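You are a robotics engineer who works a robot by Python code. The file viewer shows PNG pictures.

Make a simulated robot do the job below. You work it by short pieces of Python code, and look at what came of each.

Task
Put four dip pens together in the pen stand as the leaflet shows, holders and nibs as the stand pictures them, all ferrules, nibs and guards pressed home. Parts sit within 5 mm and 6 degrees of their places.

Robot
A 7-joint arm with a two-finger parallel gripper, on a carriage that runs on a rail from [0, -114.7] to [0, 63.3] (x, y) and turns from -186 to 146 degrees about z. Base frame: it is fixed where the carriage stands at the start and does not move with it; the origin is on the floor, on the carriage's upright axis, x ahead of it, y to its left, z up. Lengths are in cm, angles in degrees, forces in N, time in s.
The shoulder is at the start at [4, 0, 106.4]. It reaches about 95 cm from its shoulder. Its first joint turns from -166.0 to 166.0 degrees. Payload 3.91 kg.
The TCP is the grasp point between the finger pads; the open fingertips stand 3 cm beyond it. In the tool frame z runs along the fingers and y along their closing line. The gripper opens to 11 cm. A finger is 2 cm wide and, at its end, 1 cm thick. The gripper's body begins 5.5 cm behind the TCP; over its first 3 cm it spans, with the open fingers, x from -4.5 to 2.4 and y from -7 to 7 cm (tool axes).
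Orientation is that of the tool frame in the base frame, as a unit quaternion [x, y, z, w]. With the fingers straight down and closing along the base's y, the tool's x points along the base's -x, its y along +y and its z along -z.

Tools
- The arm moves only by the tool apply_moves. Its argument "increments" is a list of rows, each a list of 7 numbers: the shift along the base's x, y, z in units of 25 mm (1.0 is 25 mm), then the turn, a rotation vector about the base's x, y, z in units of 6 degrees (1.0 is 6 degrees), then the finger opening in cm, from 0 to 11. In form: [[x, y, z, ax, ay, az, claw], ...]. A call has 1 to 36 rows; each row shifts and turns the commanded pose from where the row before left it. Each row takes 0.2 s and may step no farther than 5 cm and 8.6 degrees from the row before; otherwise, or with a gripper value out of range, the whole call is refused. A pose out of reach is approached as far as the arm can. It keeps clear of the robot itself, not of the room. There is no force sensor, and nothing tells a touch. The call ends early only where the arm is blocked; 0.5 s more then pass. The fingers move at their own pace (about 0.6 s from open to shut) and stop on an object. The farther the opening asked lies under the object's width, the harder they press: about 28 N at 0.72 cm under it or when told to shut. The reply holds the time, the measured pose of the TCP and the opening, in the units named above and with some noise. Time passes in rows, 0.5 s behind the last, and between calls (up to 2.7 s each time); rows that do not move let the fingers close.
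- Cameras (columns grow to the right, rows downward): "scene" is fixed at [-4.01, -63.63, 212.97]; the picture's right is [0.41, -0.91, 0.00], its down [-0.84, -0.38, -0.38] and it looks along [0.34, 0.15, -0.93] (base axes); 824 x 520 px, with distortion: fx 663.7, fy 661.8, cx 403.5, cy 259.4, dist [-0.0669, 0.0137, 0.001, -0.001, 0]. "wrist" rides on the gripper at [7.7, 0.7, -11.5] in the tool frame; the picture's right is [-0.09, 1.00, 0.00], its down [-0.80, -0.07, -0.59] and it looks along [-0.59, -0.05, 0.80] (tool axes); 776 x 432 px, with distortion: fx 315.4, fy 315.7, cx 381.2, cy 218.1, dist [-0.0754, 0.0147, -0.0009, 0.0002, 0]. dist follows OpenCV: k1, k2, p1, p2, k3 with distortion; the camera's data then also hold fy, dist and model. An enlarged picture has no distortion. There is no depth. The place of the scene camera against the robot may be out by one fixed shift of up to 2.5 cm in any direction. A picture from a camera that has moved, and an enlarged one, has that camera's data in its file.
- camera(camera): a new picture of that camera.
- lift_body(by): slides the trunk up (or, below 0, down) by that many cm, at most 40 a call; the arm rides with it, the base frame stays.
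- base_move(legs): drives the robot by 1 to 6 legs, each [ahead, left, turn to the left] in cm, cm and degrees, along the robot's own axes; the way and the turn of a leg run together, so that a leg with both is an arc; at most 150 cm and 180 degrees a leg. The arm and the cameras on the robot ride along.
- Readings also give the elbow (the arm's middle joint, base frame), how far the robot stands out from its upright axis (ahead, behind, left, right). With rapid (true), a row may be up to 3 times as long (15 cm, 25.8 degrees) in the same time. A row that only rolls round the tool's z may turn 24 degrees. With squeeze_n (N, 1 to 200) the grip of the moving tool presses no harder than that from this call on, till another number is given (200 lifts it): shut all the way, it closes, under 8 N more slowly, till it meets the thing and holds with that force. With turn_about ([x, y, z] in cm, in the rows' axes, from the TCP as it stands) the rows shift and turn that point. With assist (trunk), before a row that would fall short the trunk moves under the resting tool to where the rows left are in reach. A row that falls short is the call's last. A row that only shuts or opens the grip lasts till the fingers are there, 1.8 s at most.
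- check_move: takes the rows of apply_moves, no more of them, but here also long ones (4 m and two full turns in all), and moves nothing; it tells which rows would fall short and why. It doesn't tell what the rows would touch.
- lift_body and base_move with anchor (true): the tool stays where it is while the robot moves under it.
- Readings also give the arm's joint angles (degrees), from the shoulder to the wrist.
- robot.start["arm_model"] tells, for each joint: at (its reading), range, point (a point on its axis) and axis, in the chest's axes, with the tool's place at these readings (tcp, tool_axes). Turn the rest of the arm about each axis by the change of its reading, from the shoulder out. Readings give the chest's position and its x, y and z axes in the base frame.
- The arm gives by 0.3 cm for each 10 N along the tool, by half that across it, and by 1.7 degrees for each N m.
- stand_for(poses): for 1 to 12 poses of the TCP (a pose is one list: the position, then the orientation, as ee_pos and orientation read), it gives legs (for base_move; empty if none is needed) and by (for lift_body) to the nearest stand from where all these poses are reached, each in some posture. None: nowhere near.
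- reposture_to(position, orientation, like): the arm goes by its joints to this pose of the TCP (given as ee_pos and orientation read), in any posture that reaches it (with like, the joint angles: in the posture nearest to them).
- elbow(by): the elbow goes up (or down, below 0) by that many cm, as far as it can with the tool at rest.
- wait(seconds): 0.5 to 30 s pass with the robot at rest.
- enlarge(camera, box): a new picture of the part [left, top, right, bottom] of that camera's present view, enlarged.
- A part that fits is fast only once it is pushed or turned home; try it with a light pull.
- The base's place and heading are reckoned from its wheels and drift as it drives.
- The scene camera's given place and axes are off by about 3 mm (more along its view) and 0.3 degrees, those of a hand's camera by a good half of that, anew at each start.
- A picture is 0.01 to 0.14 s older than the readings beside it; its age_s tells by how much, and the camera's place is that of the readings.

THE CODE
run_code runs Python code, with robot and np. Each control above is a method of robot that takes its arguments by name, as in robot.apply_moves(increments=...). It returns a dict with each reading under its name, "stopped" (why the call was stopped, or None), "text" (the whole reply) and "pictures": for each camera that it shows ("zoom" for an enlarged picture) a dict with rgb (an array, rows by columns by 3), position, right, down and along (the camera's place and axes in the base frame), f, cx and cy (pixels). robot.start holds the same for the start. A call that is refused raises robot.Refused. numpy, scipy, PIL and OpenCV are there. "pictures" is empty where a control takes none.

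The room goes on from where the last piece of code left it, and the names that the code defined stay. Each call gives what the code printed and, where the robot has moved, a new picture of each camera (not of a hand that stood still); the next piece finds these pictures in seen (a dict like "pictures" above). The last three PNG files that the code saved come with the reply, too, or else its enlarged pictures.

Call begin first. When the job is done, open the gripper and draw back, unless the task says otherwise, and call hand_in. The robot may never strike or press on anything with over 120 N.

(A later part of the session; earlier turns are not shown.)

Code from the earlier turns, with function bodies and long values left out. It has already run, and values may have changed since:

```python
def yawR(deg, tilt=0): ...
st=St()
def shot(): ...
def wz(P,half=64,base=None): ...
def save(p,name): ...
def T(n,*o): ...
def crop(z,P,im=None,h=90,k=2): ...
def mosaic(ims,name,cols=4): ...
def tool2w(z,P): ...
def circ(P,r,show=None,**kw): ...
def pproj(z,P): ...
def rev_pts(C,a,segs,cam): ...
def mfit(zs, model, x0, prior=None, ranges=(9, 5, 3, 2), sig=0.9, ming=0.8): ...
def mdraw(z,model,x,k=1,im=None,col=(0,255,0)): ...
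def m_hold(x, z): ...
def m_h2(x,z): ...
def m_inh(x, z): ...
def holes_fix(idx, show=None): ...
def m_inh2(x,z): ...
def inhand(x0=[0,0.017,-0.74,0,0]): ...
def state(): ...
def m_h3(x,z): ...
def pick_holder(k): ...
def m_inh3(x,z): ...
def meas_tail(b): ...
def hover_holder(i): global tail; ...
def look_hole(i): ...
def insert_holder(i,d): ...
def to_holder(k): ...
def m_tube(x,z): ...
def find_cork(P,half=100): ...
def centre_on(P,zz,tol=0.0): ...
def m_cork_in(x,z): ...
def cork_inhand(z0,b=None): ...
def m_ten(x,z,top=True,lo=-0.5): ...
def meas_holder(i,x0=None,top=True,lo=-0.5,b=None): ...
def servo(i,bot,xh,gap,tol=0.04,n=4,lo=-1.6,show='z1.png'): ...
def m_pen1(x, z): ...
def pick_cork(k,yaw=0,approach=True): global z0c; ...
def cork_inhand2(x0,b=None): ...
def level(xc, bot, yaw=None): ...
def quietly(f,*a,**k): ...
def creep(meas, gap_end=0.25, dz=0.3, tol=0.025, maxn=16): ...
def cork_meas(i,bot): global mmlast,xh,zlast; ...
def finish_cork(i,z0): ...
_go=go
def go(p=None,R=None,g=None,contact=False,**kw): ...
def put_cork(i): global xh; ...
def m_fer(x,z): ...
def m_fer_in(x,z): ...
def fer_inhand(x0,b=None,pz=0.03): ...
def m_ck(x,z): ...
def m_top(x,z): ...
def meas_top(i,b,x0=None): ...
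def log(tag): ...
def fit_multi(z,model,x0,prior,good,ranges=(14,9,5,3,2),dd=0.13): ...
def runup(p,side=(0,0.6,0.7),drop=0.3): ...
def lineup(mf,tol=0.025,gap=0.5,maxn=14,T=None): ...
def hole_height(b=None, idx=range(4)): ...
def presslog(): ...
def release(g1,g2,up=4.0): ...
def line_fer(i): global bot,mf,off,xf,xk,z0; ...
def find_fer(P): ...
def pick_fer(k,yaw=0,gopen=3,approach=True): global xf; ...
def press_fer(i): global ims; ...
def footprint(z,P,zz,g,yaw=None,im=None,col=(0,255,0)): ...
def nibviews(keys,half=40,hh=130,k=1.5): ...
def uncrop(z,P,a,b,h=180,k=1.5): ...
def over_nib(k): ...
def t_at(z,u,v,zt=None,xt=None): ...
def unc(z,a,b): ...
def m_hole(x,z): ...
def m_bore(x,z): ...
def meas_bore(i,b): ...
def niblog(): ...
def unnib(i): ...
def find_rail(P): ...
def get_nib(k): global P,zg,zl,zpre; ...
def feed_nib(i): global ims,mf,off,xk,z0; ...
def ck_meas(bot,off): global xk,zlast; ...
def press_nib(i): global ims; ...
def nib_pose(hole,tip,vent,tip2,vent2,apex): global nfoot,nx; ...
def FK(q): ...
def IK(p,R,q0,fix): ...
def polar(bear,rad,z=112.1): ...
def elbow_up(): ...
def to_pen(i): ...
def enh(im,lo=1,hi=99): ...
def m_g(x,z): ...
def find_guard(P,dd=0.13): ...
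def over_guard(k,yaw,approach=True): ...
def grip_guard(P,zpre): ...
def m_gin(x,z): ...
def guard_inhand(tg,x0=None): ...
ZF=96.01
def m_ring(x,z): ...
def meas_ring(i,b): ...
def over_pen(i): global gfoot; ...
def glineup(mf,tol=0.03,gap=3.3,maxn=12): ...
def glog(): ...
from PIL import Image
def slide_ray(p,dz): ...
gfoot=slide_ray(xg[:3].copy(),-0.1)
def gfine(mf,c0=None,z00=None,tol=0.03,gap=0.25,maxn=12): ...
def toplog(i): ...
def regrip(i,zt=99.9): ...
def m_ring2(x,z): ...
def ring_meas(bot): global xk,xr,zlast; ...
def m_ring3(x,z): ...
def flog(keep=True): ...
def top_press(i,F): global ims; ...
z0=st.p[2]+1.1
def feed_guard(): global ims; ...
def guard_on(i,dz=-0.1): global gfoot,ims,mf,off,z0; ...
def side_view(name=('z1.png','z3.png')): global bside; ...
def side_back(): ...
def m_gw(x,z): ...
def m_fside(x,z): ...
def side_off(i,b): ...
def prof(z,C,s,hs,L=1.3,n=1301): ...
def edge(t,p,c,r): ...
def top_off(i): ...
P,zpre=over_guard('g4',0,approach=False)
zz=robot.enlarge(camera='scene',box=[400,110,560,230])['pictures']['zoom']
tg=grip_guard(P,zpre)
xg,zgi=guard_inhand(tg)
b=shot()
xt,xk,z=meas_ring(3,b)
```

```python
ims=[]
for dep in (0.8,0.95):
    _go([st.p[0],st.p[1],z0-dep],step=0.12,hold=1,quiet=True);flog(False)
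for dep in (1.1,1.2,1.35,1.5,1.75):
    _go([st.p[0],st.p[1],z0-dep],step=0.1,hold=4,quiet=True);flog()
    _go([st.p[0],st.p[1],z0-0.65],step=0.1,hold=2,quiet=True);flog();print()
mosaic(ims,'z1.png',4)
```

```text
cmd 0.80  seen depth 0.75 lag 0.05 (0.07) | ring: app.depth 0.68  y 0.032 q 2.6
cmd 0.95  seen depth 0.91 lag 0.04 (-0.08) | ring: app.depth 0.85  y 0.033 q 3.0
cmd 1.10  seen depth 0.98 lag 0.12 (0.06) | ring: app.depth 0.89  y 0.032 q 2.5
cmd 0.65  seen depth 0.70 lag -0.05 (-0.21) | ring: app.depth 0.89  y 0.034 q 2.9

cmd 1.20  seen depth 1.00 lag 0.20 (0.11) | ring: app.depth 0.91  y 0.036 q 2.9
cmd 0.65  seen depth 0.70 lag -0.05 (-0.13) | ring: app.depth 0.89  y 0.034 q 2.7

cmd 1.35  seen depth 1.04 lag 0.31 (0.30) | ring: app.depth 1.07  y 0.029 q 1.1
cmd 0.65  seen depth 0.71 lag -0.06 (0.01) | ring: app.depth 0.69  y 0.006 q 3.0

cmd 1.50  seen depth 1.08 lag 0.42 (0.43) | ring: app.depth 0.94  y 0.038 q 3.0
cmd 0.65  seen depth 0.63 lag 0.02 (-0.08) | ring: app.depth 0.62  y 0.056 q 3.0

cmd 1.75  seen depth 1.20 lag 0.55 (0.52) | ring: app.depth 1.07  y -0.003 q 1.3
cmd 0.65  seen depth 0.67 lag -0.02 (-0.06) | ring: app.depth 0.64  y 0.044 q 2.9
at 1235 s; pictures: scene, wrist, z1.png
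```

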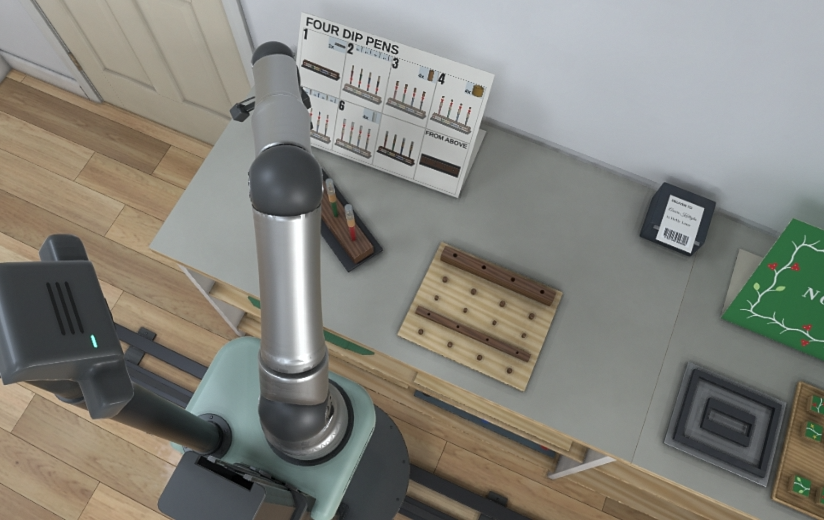

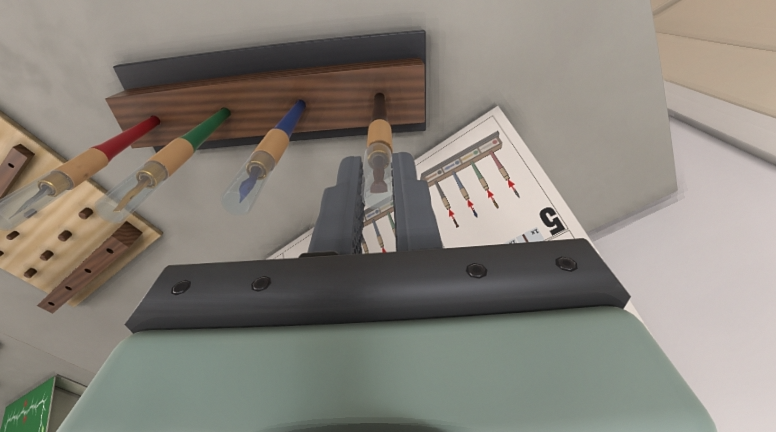

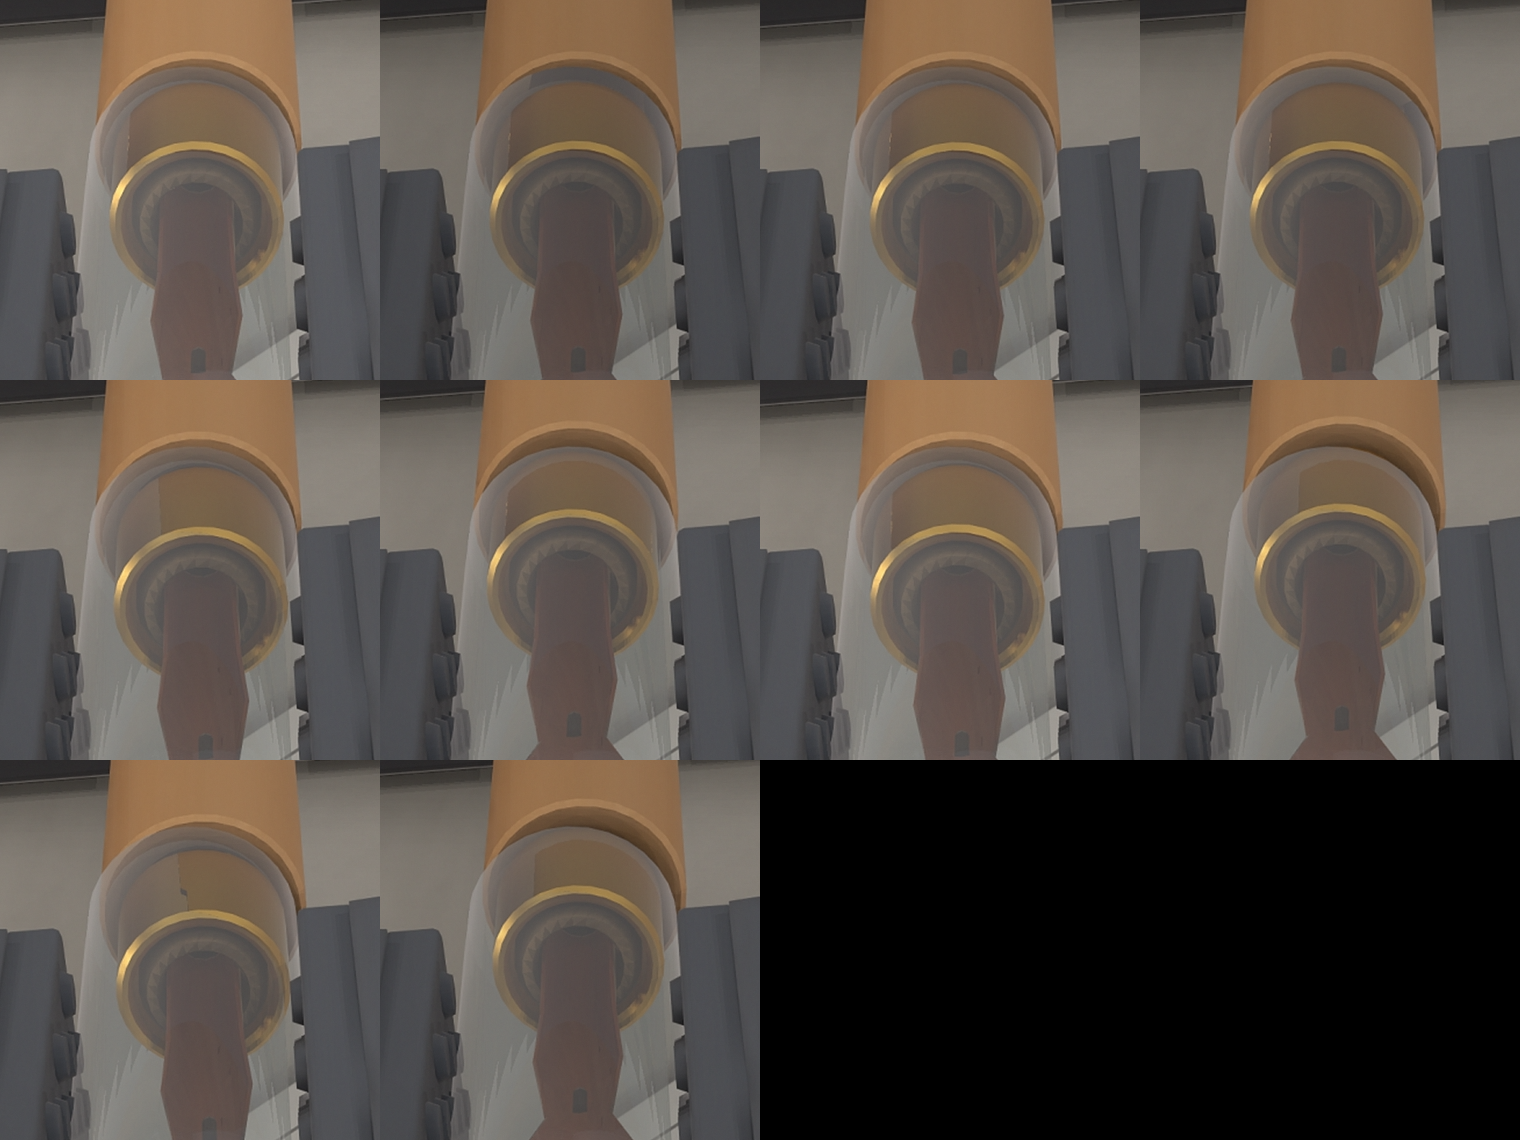

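```python
ims=[]
Ty=st.R.apply([0,1,0]);Tx=st.R.apply([1,0,0])
_go(st.p+0.10*Ty+0.06*Tx+[0,0,0.2],step=0.1,hold=1,quiet=True);flog()
for rep in range(2):
    for dep in (0.8,1.15,0.7,0.4):
        _go([st.p[0],st.p[1],z0-dep],step=0.1,hold=3,quiet=True);flog()
    print()
mosaic(ims,'z1.png',4)
```

```text
cmd 0.45  seen depth 0.46 lag -0.01 (-0.02) | ring: app.depth 0.32  y -0.006 q 1.2
cmd 0.80  seen depth 0.83 lag -0.03 (-0.14) | ring: app.depth 1.00  y -0.032 q 2.1
cmd 1.15  seen depth 1.02 lag 0.13 (0.05) | ring: app.depth 1.12  y -0.028 q 1.6
cmd 0.70  seen depth 0.78 lag -0.08 (-0.11) | ring: app.depth 0.93  y 0.003 q 1.4
cmd 0.40  seen depth 0.45 lag -0.05 (-0.21) | ring: app.depth 0.63  y 0.009 q 1.3

cmd 0.80  seen depth 0.85 lag -0.05 (-0.12) | ring: app.depth 1.01  y 0.008 q 1.2
cmd 1.15  seen depth 0.99 lag 0.16 (0.17) | ring: app.depth 1.16  y -0.053 q 1.9
cmd 0.70  seen depth 0.77 lag -0.07 (-0.06) | ring: app.depth 0.93  y 0.017 q 1.4
cmd 0.40  seen depth 0.45 lag -0.05 (-0.09) | ring: app.depth 0.32  y -0.013 q 1.0
at 1248 s; pictures: scene, wrist, z1.png
```

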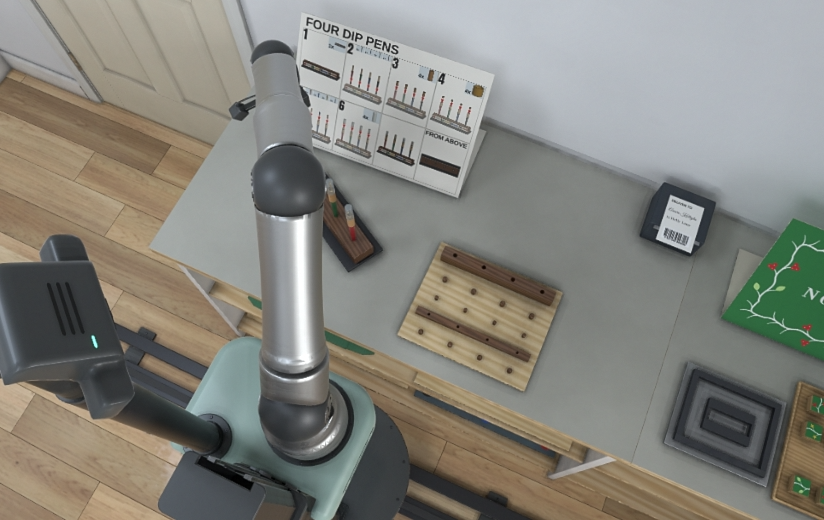

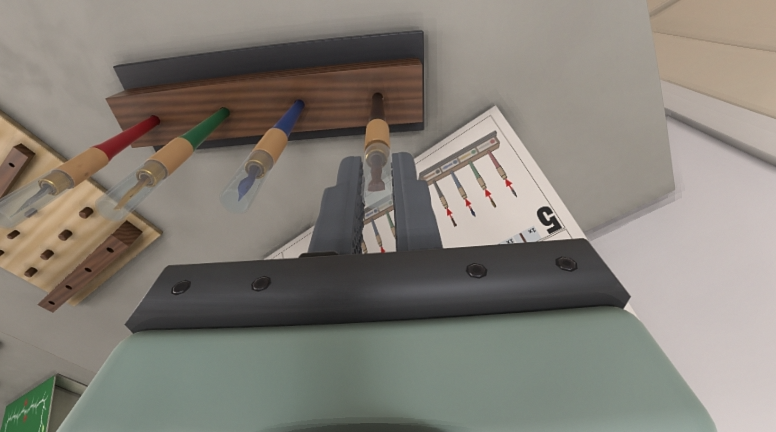

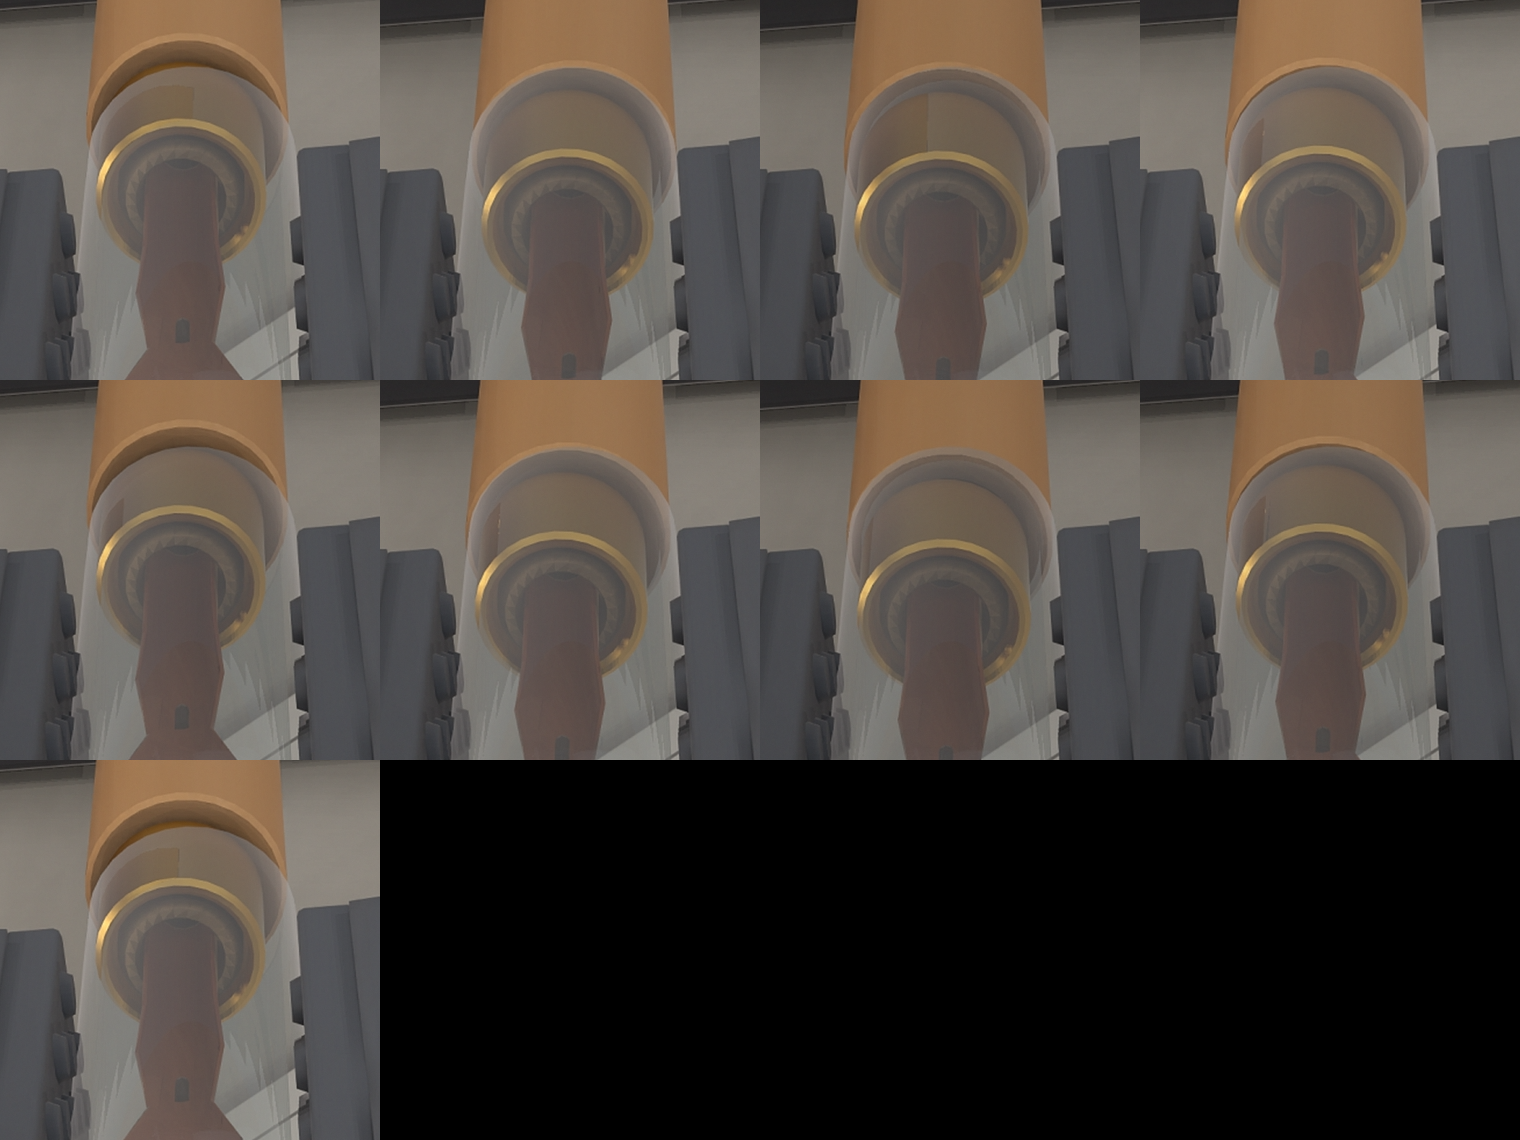

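```python
def flog(keep=True,quiet=False):
    b=shot();h=hole_height(b);z=wz(tool2w(b,[0,0,4.6]),half=50,base=b)
    zt=float(np.clip(h-ZF,gfoot[2]-1.2,gfoot[2]));best=None
    for dz in (0,0.12,-0.12,-0.3,-0.5):
        for dy in (0,0.05,-0.05):
            x,q=mfit(z,m_ring3,[gfoot[0],gfoot[1]+dy,zt+dz],prior=np.array([.001,1,1]),ranges=(5,3,2))
            if best is None or sum(q[0])>best[0]: best=(sum(q[0]),x,q[0])
            if best[0]>2.8: break
        if best[0]>2.8: break
    if keep: ims.append(crop(z,tool2w(b,[0,0,4.6]),None,190,1.0))
    app=gfoot[2]-best[1][2];y=best[1][1]-gfoot[1];dep=z0-h
    if not quiet: print('cmd %.2f  seen depth %.2f lag %.2f | ring: app.depth %.2f (diff %.2f) y %.3f q %.1f'%(z0-st.p[2],dep,h-st.p[2],app,app-dep,y,best[0]))
    return dict(lag=h-st.p[2],dep=dep,app=app,y=y,q=best[0])
ims=[]
_go(st.p-0.06*Ty-0.02*Tx+[0,0,0.2],step=0.1,hold=1,quiet=True);flog()
for rep in range(2):
    for dep in (0.8,1.08,0.7,0.3):
        _go([st.p[0],st.p[1],z0-dep],step=0.1,hold=3,quiet=True);flog()
    print()
mosaic(ims,'z1.png',4)
```

```text
cmd 0.20  seen depth 0.26 lag -0.06 | ring: app.depth 0.44 (diff 0.17) y -0.040 q 1.9
cmd 0.80  seen depth 0.91 lag -0.11 | ring: app.depth 1.06 (diff 0.15) y -0.081 q 2.6
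cmd 1.08  seen depth 1.00 lag 0.08 | ring: app.depth 1.18 (diff 0.18) y -0.064 q 1.8
cmd 0.70  seen depth 0.76 lag -0.06 | ring: app.depth 0.93 (diff 0.17) y -0.075 q 2.0
cmd 0.30  seen depth 0.37 lag -0.07 | ring: app.depth 0.48 (diff 0.11) y -0.081 q 2.8

cmd 0.80  seen depth 0.87 lag -0.07 | ring: app.depth 0.93 (diff 0.05) y -0.074 q 2.9
cmd 1.08  seen depth 1.00 lag 0.08 | ring: app.depth 1.07 (diff 0.07) y -0.056 q 2.8
cmd 0.70  seen depth 0.83 lag -0.13 | ring: app.depth 0.89 (diff 0.06) y -0.078 q 2.8
cmd 0.30  seen depth 0.42 lag -0.12 | ring: app.depth 0.48 (diff 0.06) y -0.063 q 2.8
at 1261 s; pictures: scene, wrist, z1.png
```

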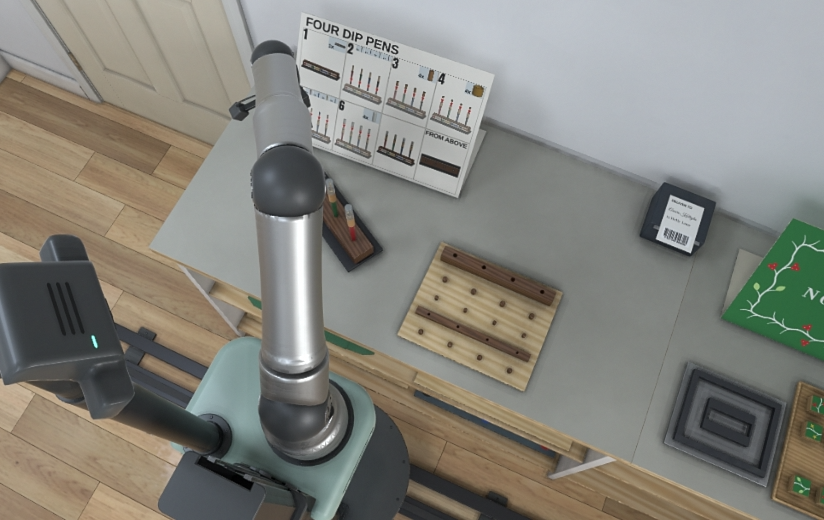

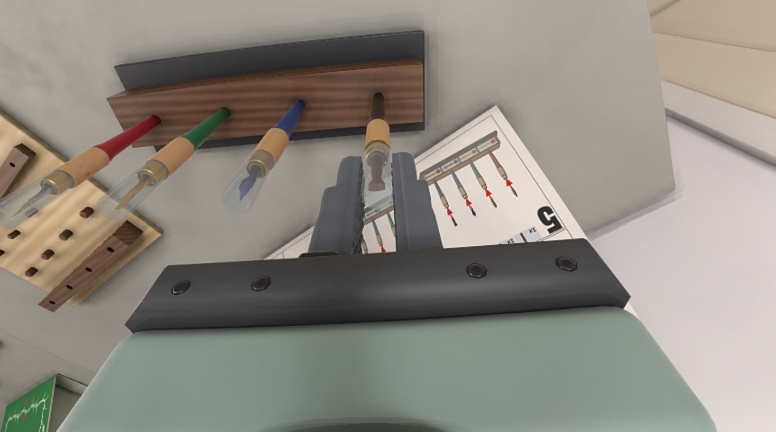

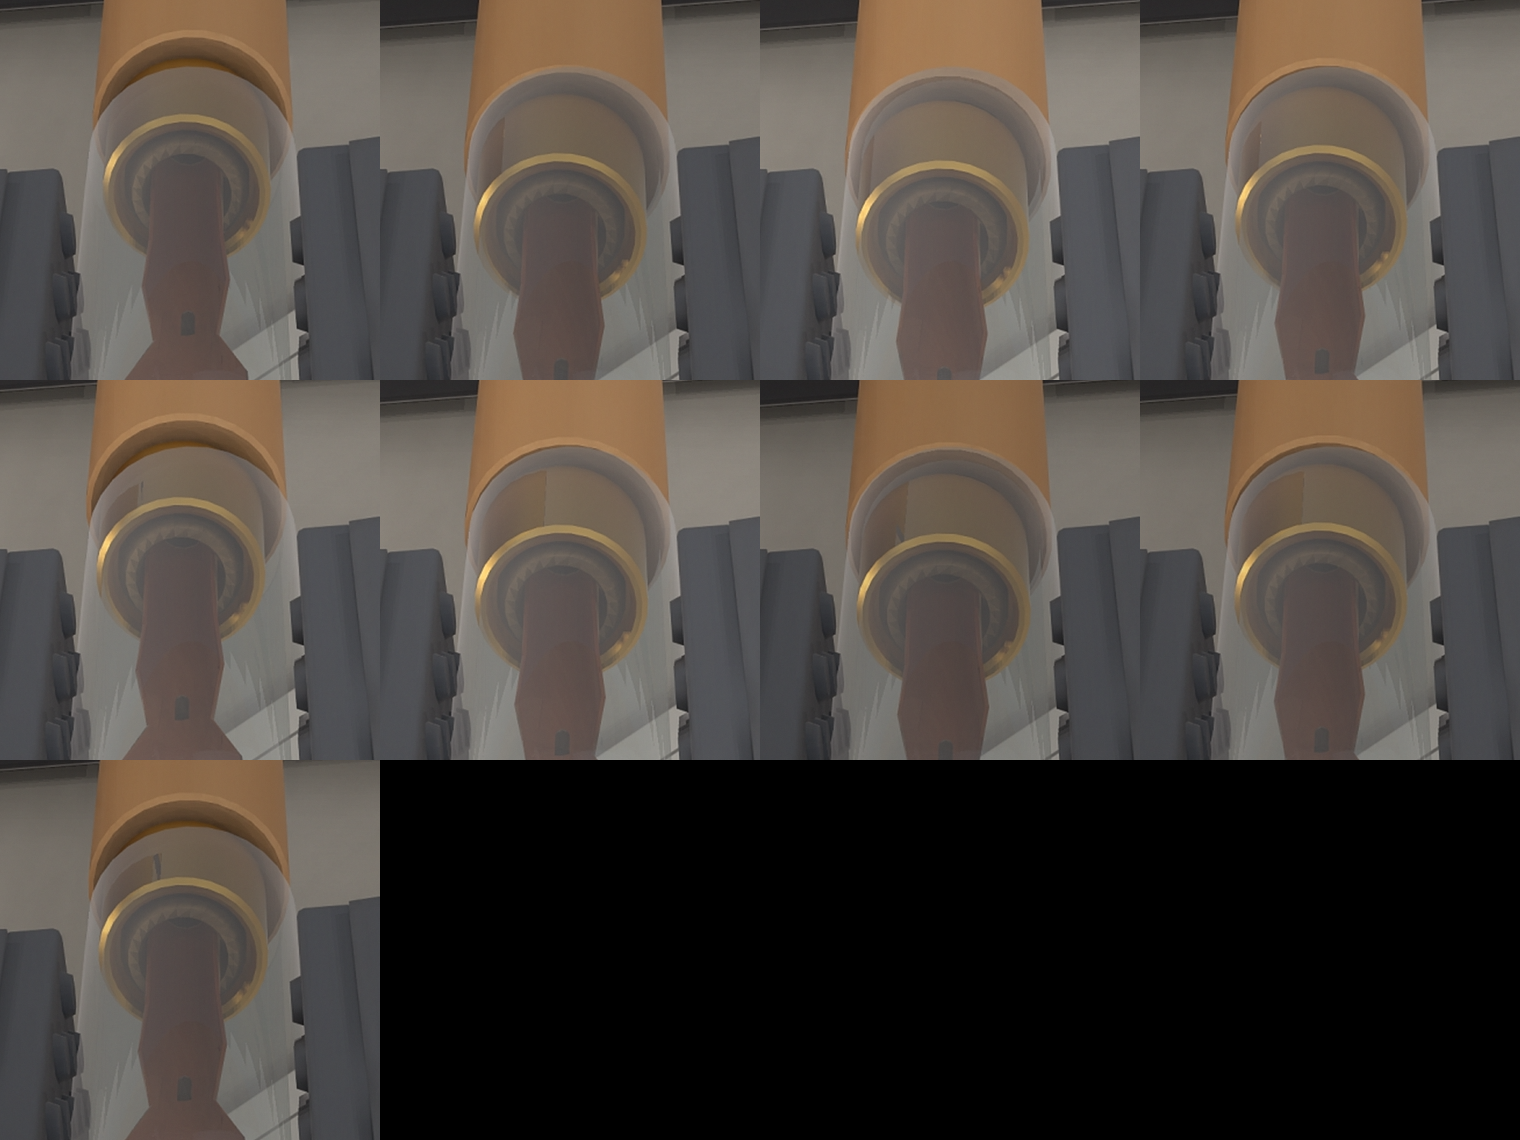

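```python
def centre_guard(dep=0.8,n=10,d0=0.04):
    for k in range(n):
        _go([st.p[0],st.p[1],z0-dep],step=0.1,hold=1,quiet=True);r=flog(False,True)
        ex=-(r['app']-r['dep']-d0)*0.47;ey=r['y']
        print('   centre %d: ex %.3f ey %.3f q %.1f'%(k,ex,ey,r['q']))
        if np.hypot(ex,ey)<0.022: return True
        Ty=st.R.apply([0,1,0]);Tx=st.R.apply([1,0,0])
        _go(st.p+0.8*(ey*Ty+ex*Tx)+[0,0,0.3],step=0.15,quiet=True)
    return False
ims=[]
for rep in range(2):
    print(centre_guard())
    for dep in (1.08,0.7,0.4):
        _go([st.p[0],st.p[1],z0-dep],step=0.1,hold=3,quiet=True);flog()
    print()
mosaic(ims,'z1.png',3)
```

```text
centre 0: ex -0.023 ey -0.039 q 3.0
   centre 1: ex -0.022 ey -0.045 q 2.9
   centre 2: ex 0.044 ey -0.013 q 2.9
   centre 3: ex -0.023 ey 0.003 q 3.0
   centre 4: ex -0.015 ey 0.015 q 3.0
True
cmd 1.08  seen depth 1.00 lag 0.08 | ring: app.depth 1.08 (diff 0.08) y 0.015 q 3.0
cmd 0.70  seen depth 0.88 lag -0.18 | ring: app.depth 0.97 (diff 0.10) y 0.007 q 2.8
cmd 0.40  seen depth 0.58 lag -0.18 | ring: app.depth 0.66 (diff 0.08) y 0.007 q 3.0

   centre 0: ex -0.036 ey 0.015 q 2.9
   centre 1: ex 0.041 ey -0.019 q 2.9
   centre 2: ex 0.029 ey -0.013 q 2.9
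   centre 3: ex -0.026 ey -0.042 q 2.4
   centre 4: ex -0.024 ey 0.057 q 2.8
   centre 5: ex 0.019 ey 0.025 q 2.9
   centre 6: ex 0.025 ey -0.010 q 2.7
   centre 7: ex 0.008 ey -0.002 q 3.0
True
cmd 1.08  seen depth 1.05 lag 0.03 | ring: app.depth 1.00 (diff -0.04) y 0.024 q 3.0
cmd 0.70  seen depth 0.97 lag -0.27 | ring: app.depth 0.96 (diff -0.01) y 0.009 q 2.9
cmd 0.40  seen depth 0.61 lag -0.21 | ring: app.depth 0.65 (diff 0.03) y -0.015 q 2.9
at 1293 s; pictures: scene, wrist, z1.png
```

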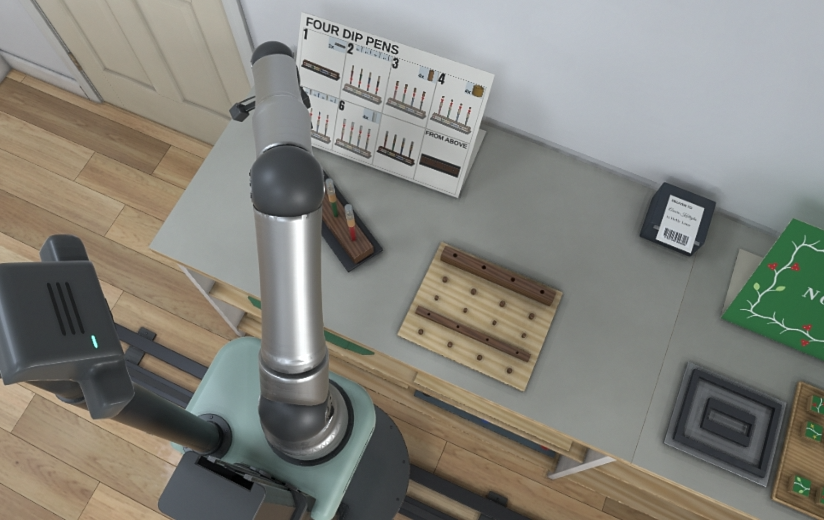

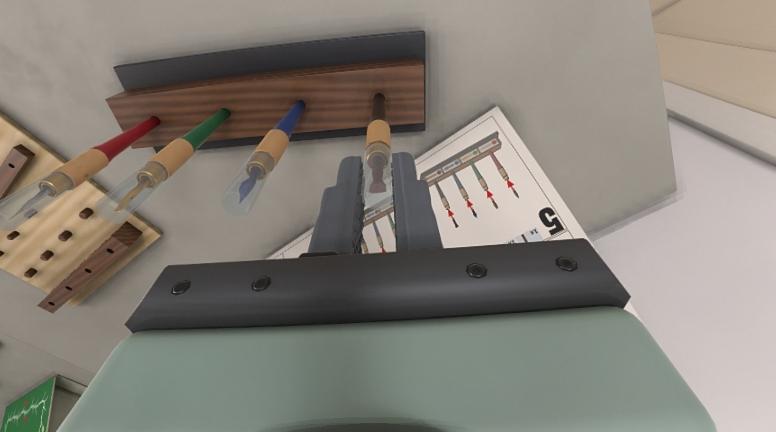

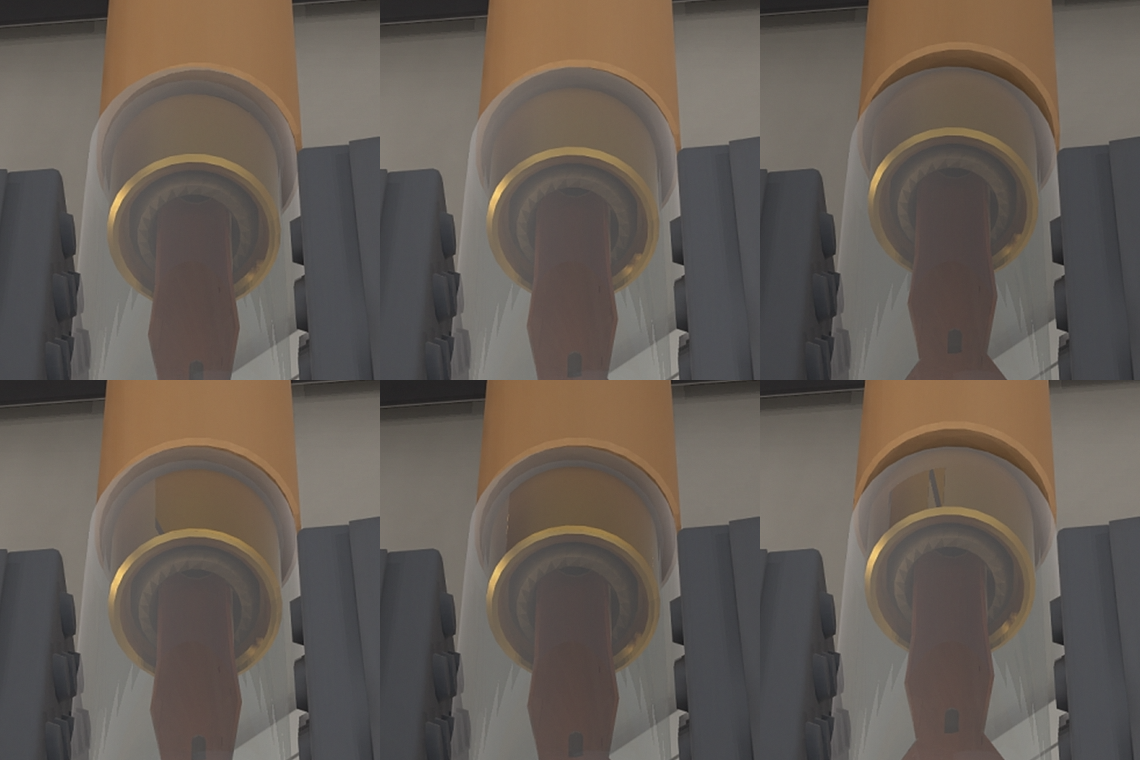

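```python
_go([st.p[0],st.p[1],z0+1.0],step=0.2,hold=1,quiet=True)
_go([st.p[0],st.p[1],z0+5.2],step=0.4,hold=3,quiet=True)
xg,zgi=guard_inhand(xg[:3],x0=xg)
b=shot();xt,xk,z=meas_ring(3,b)
ok=guard_on(3);print(ok)
ims=[]
for dep in (0.7,0.85):
    _go([st.p[0],st.p[1],z0-dep],step=0.1,hold=1,quiet=True);r0=flog()
if r0['dep']>0.6:
    for F in (0.1,0.2):
        for dep in (1.0+r0['lag']+F,0.45):
            _go([st.p[0],st.p[1],z0-dep],step=0.1,hold=3,quiet=True);flog()
mosaic(ims,'z1.png',3)
```

```text
guard in hand [ 0.046  0.018  4.917  0.001 -0.001  0.761  0.65   4.229] [[1.0, 0.93, 0.95, 0.62]]
 ring [ 52.162 -14.36   96.01 ] [[0.96, 1.0, 0.88, 0.8, 1.0]] cork [ 52.145 -14.309  95.   ] [1.0, 1.0, 0.29] off [ 0.017 -0.051  1.01 ]
  try 0 [-0.032  0.045 -3.272]
2.0 [-0.014  0.032 -1.979]
1.0 [-0.004 -0.01  -1.1  ]
0.2 [-0.022 -0.01  -0.256]
   [cork [-0.023 -0.011] ring [-0.012 -0.019] [1.   1.   0.83] ]   [cork [-0.024  0.008] ring [-0.014  0.004] [1.   1.   0.92] ]  try 0 [-0.014  0.004 -0.225]
100.91490727079605 [ 52.242 -14.423 101.127]
cmd depth -0.21  meas lag -0.14  seen lag -0.15  w 1.37
cmd depth 0.20  meas lag 0.24  seen lag 0.19  w 1.37
False
cmd 0.70  seen depth 0.16 lag 0.54 | ring: app.depth 0.10 (diff -0.06) y -0.073 q 1.4
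cmd 0.85  seen depth 1.05 lag -0.20 | ring: app.depth 0.81 (diff -0.24) y 0.036 q 1.5
cmd 0.90  seen depth 1.12 lag -0.21 | ring: app.depth 1.09 (diff -0.02) y -0.086 q 1.4
cmd 0.45  seen depth 0.68 lag -0.23 | ring: app.depth 1.08 (diff 0.40) y -0.090 q 1.1
cmd 1.00  seen depth 1.13 lag -0.13 | ring: app.depth 0.90 (diff -0.23) y 0.039 q 1.4
cmd 0.45  seen depth 0.66 lag -0.21 | ring: app.depth 1.00 (diff 0.34) y -0.089 q 1.4
at 1319 s; pictures: scene, wrist, z2.png, z1.png
```

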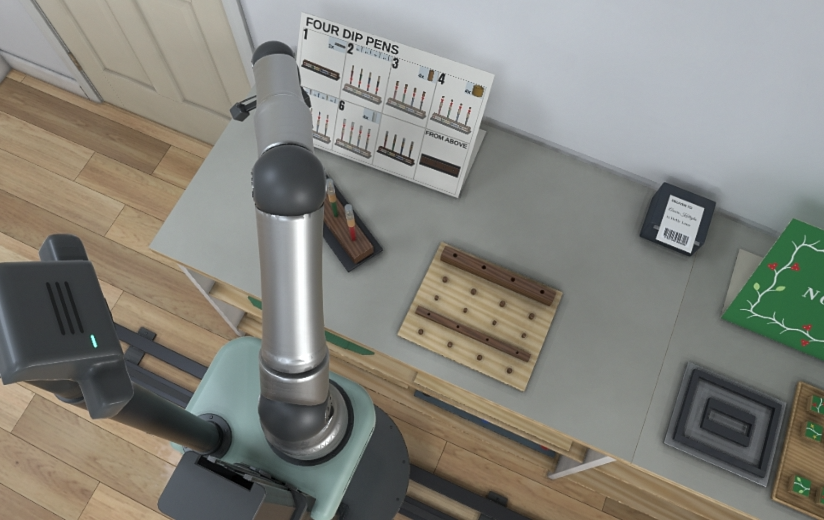

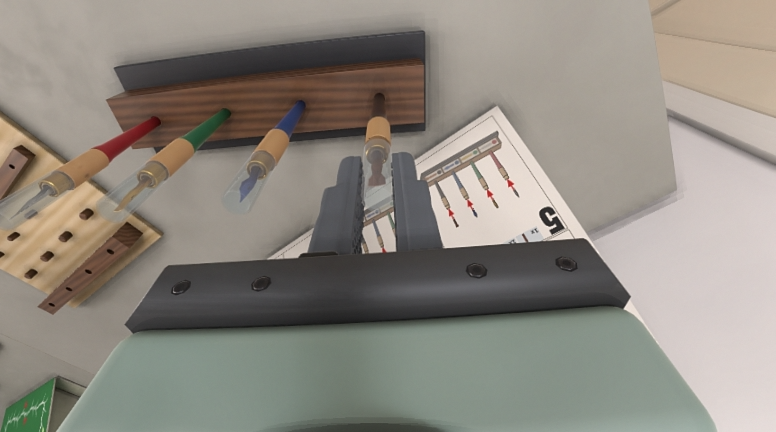

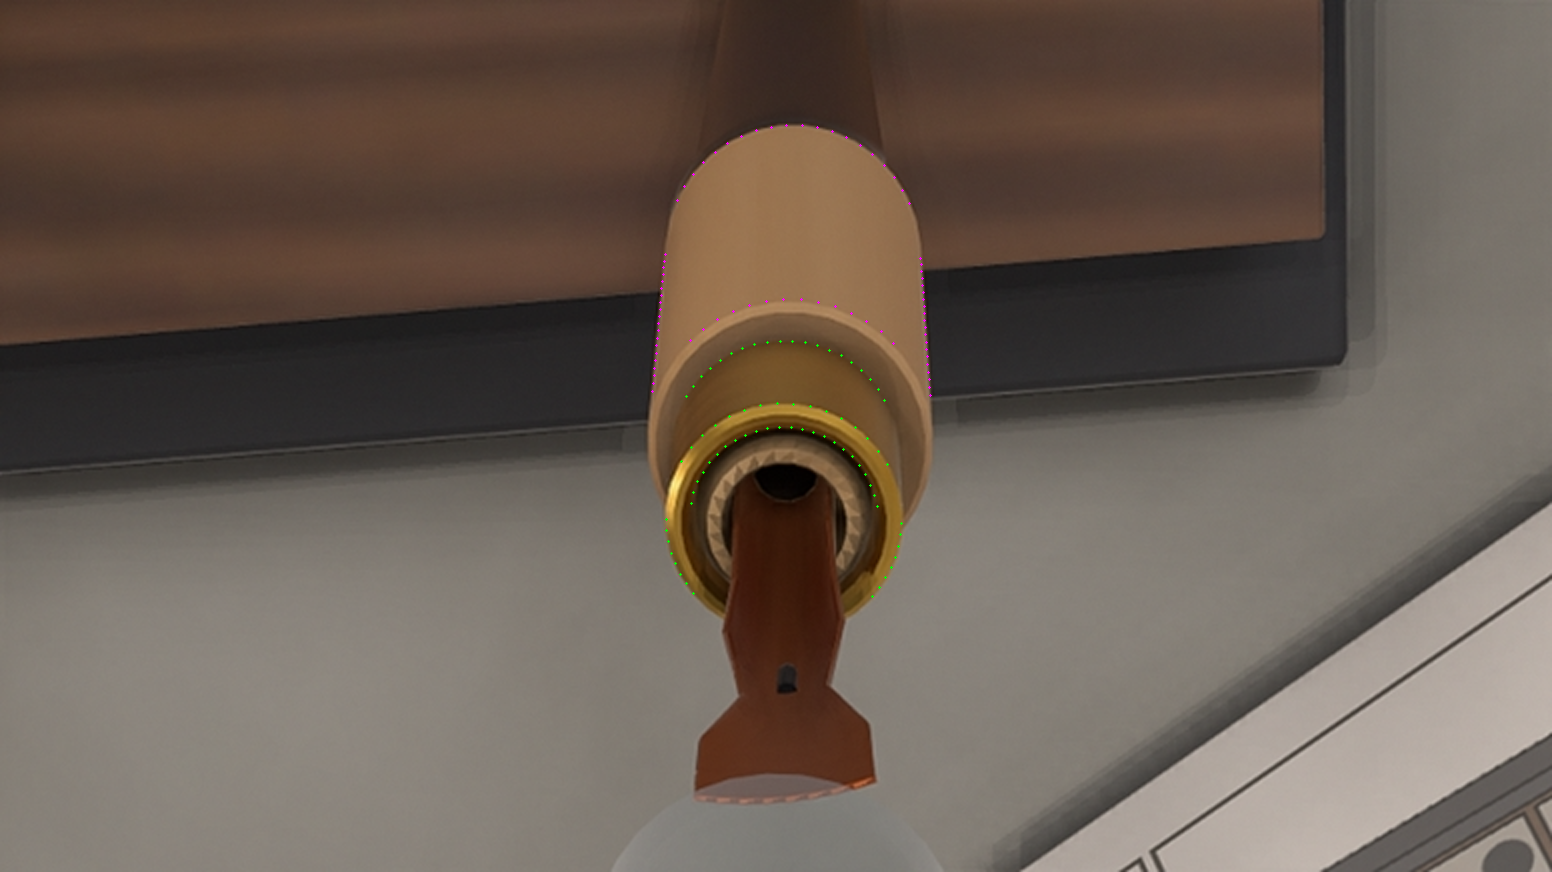

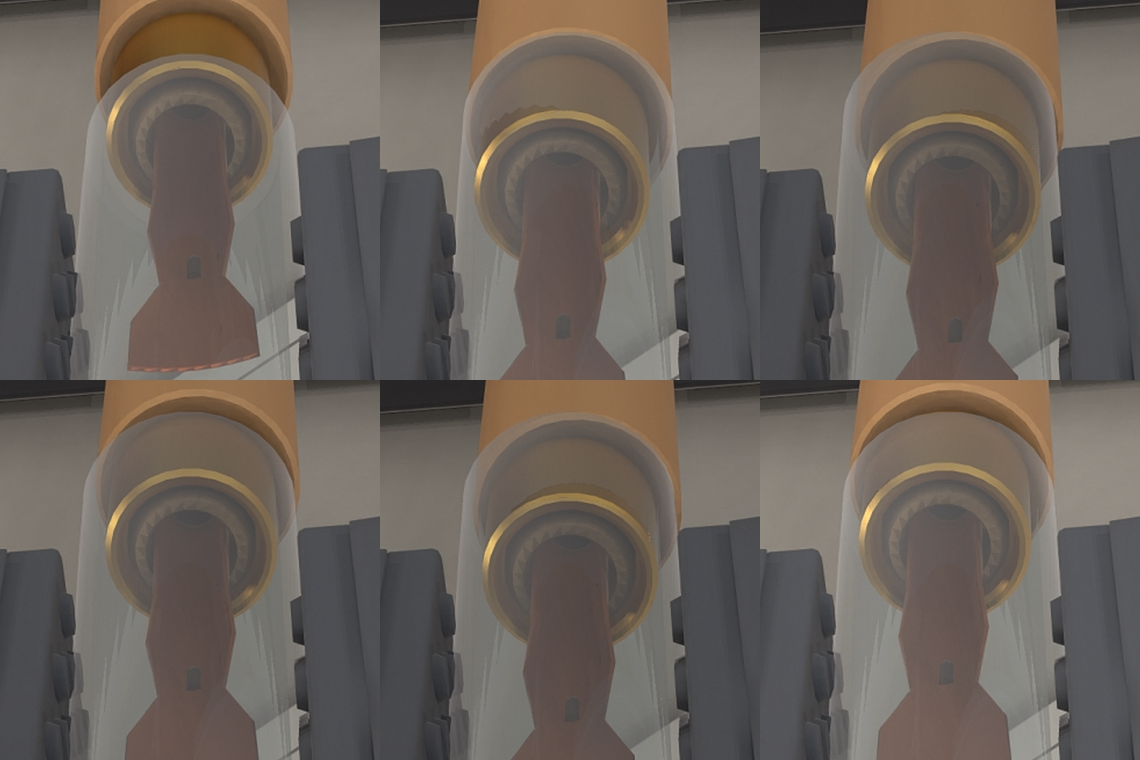

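```python
_go([st.p[0],st.p[1],z0-0.9],step=0.1,hold=2,quiet=True)
release(2.2,3.4,4.0)
ims=[top_off(3)];mosaic(ims,'z1.png',1)
```

```text
3 ring q 3.0 guard off -0.008 w 1.564
at 1324 s; pictures: scene, wrist, z1.png
```

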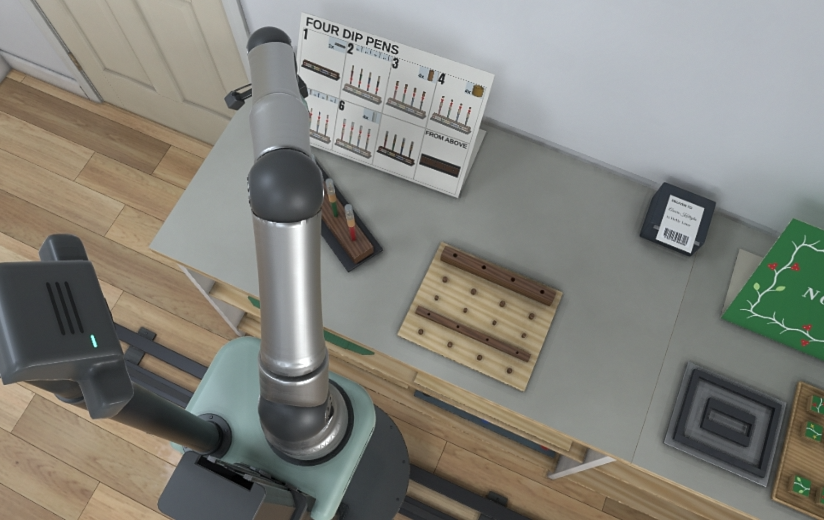

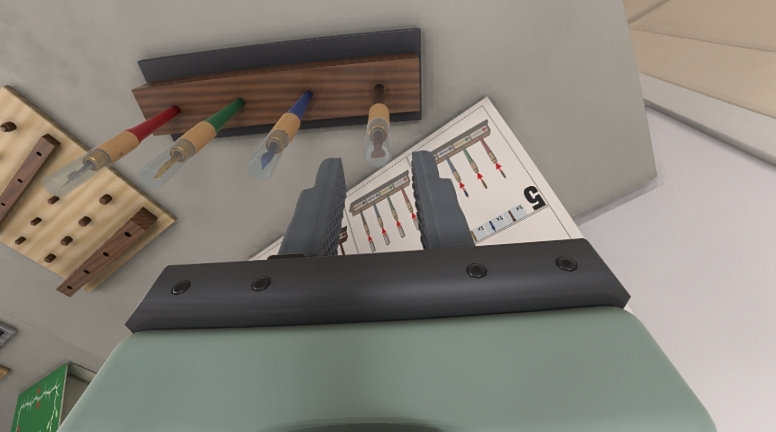

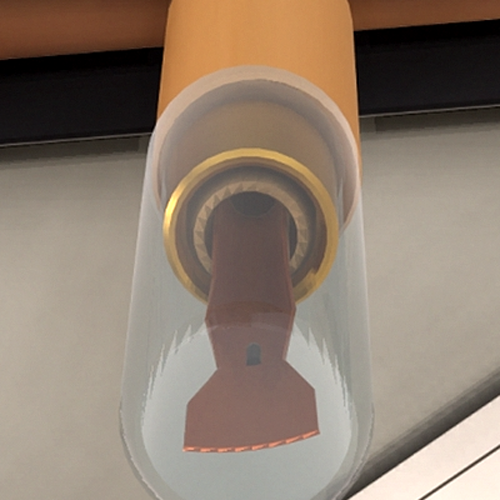

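```python
side_view()
```

```text
t 1336.3 pos [43.89, -39.49, 97.39] err [-0.11  0.01 -0.01] aerr [-0.14  0.16 -0.16] w 8.97 stop None
at 1336 s; pictures: scene, wrist, z1.png, z3.png
```

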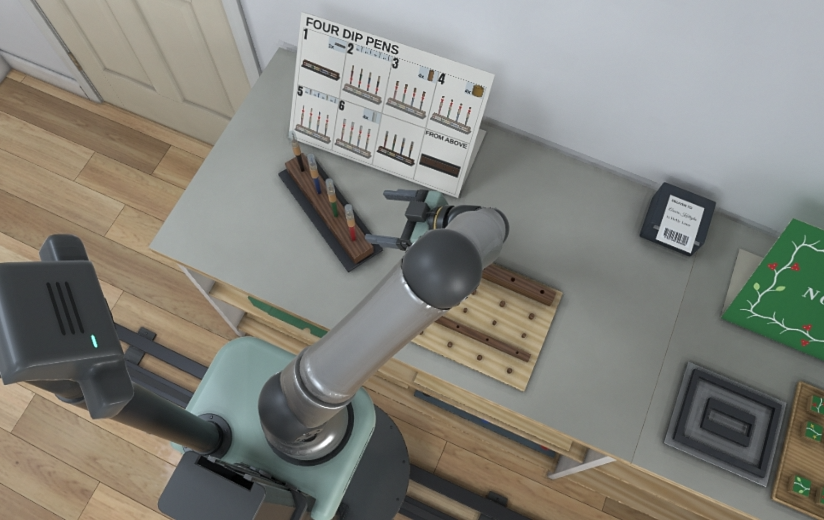

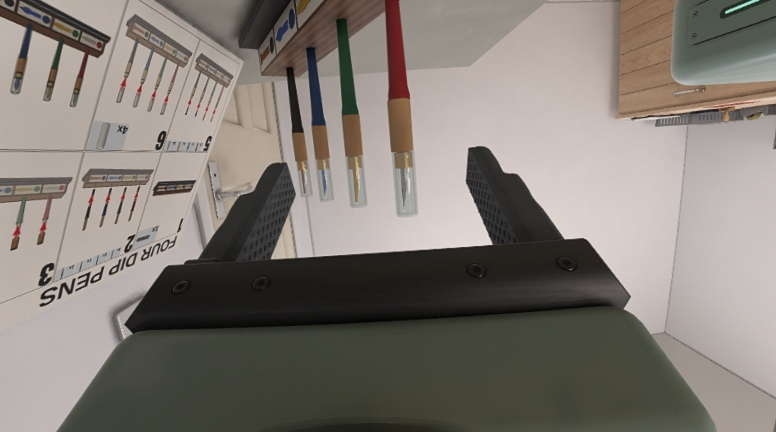

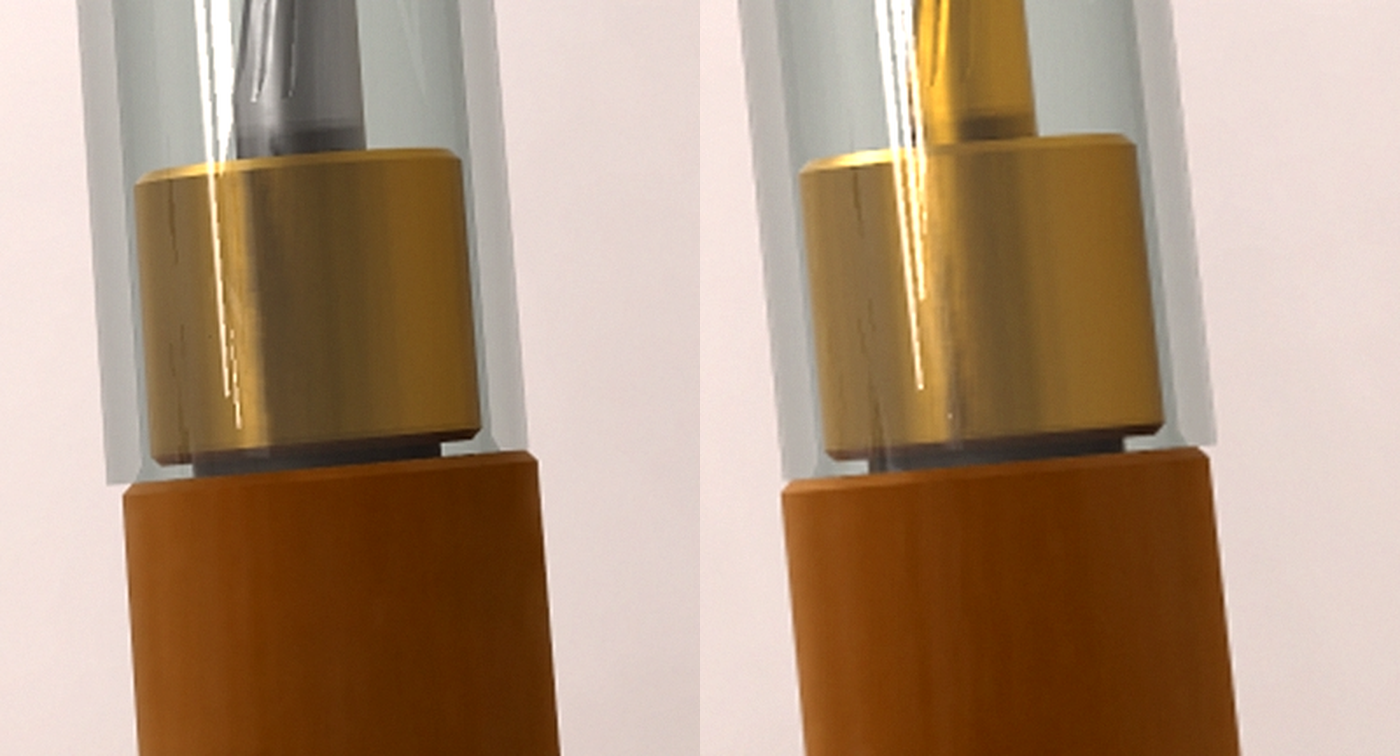

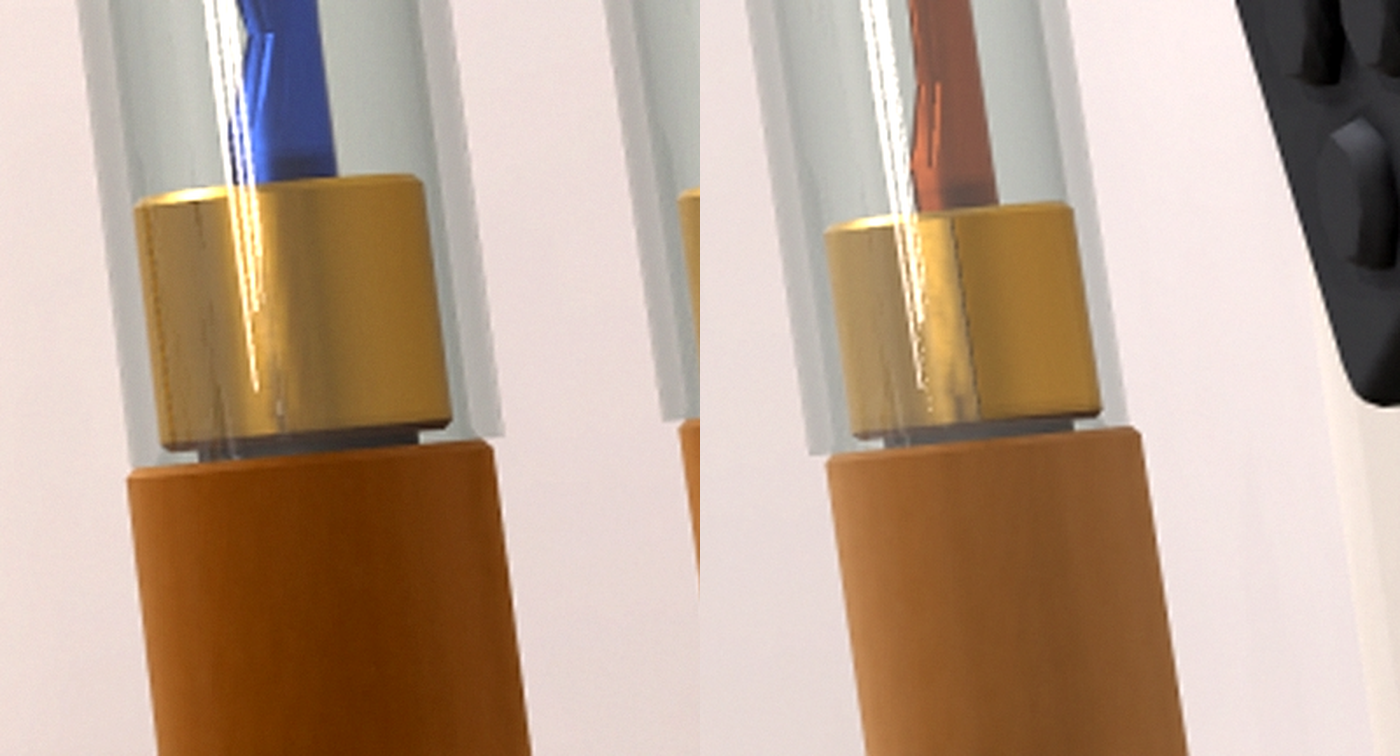

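```python
side_back()
go([52,-44,108],yawR(0),g=9,quiet=True);elbow_up()
go([57,-41,100],quiet=True);go([59,-41,94],step=1.5,hold=3)
bl=shot()
```

```text
elbow [13.2, 17.0, 12.7, 100.8, -4.2, 62.7, 0.7] [18.23, -44.32, 141.21]
t 1349.4 pos [58.92, -40.99, 93.76] err [-0.08  0.01 -0.24] aerr [ 0.01 -0.01  0.2 ] w 9.01 stop None
at 1349 s; pictures: scene, wrist
```

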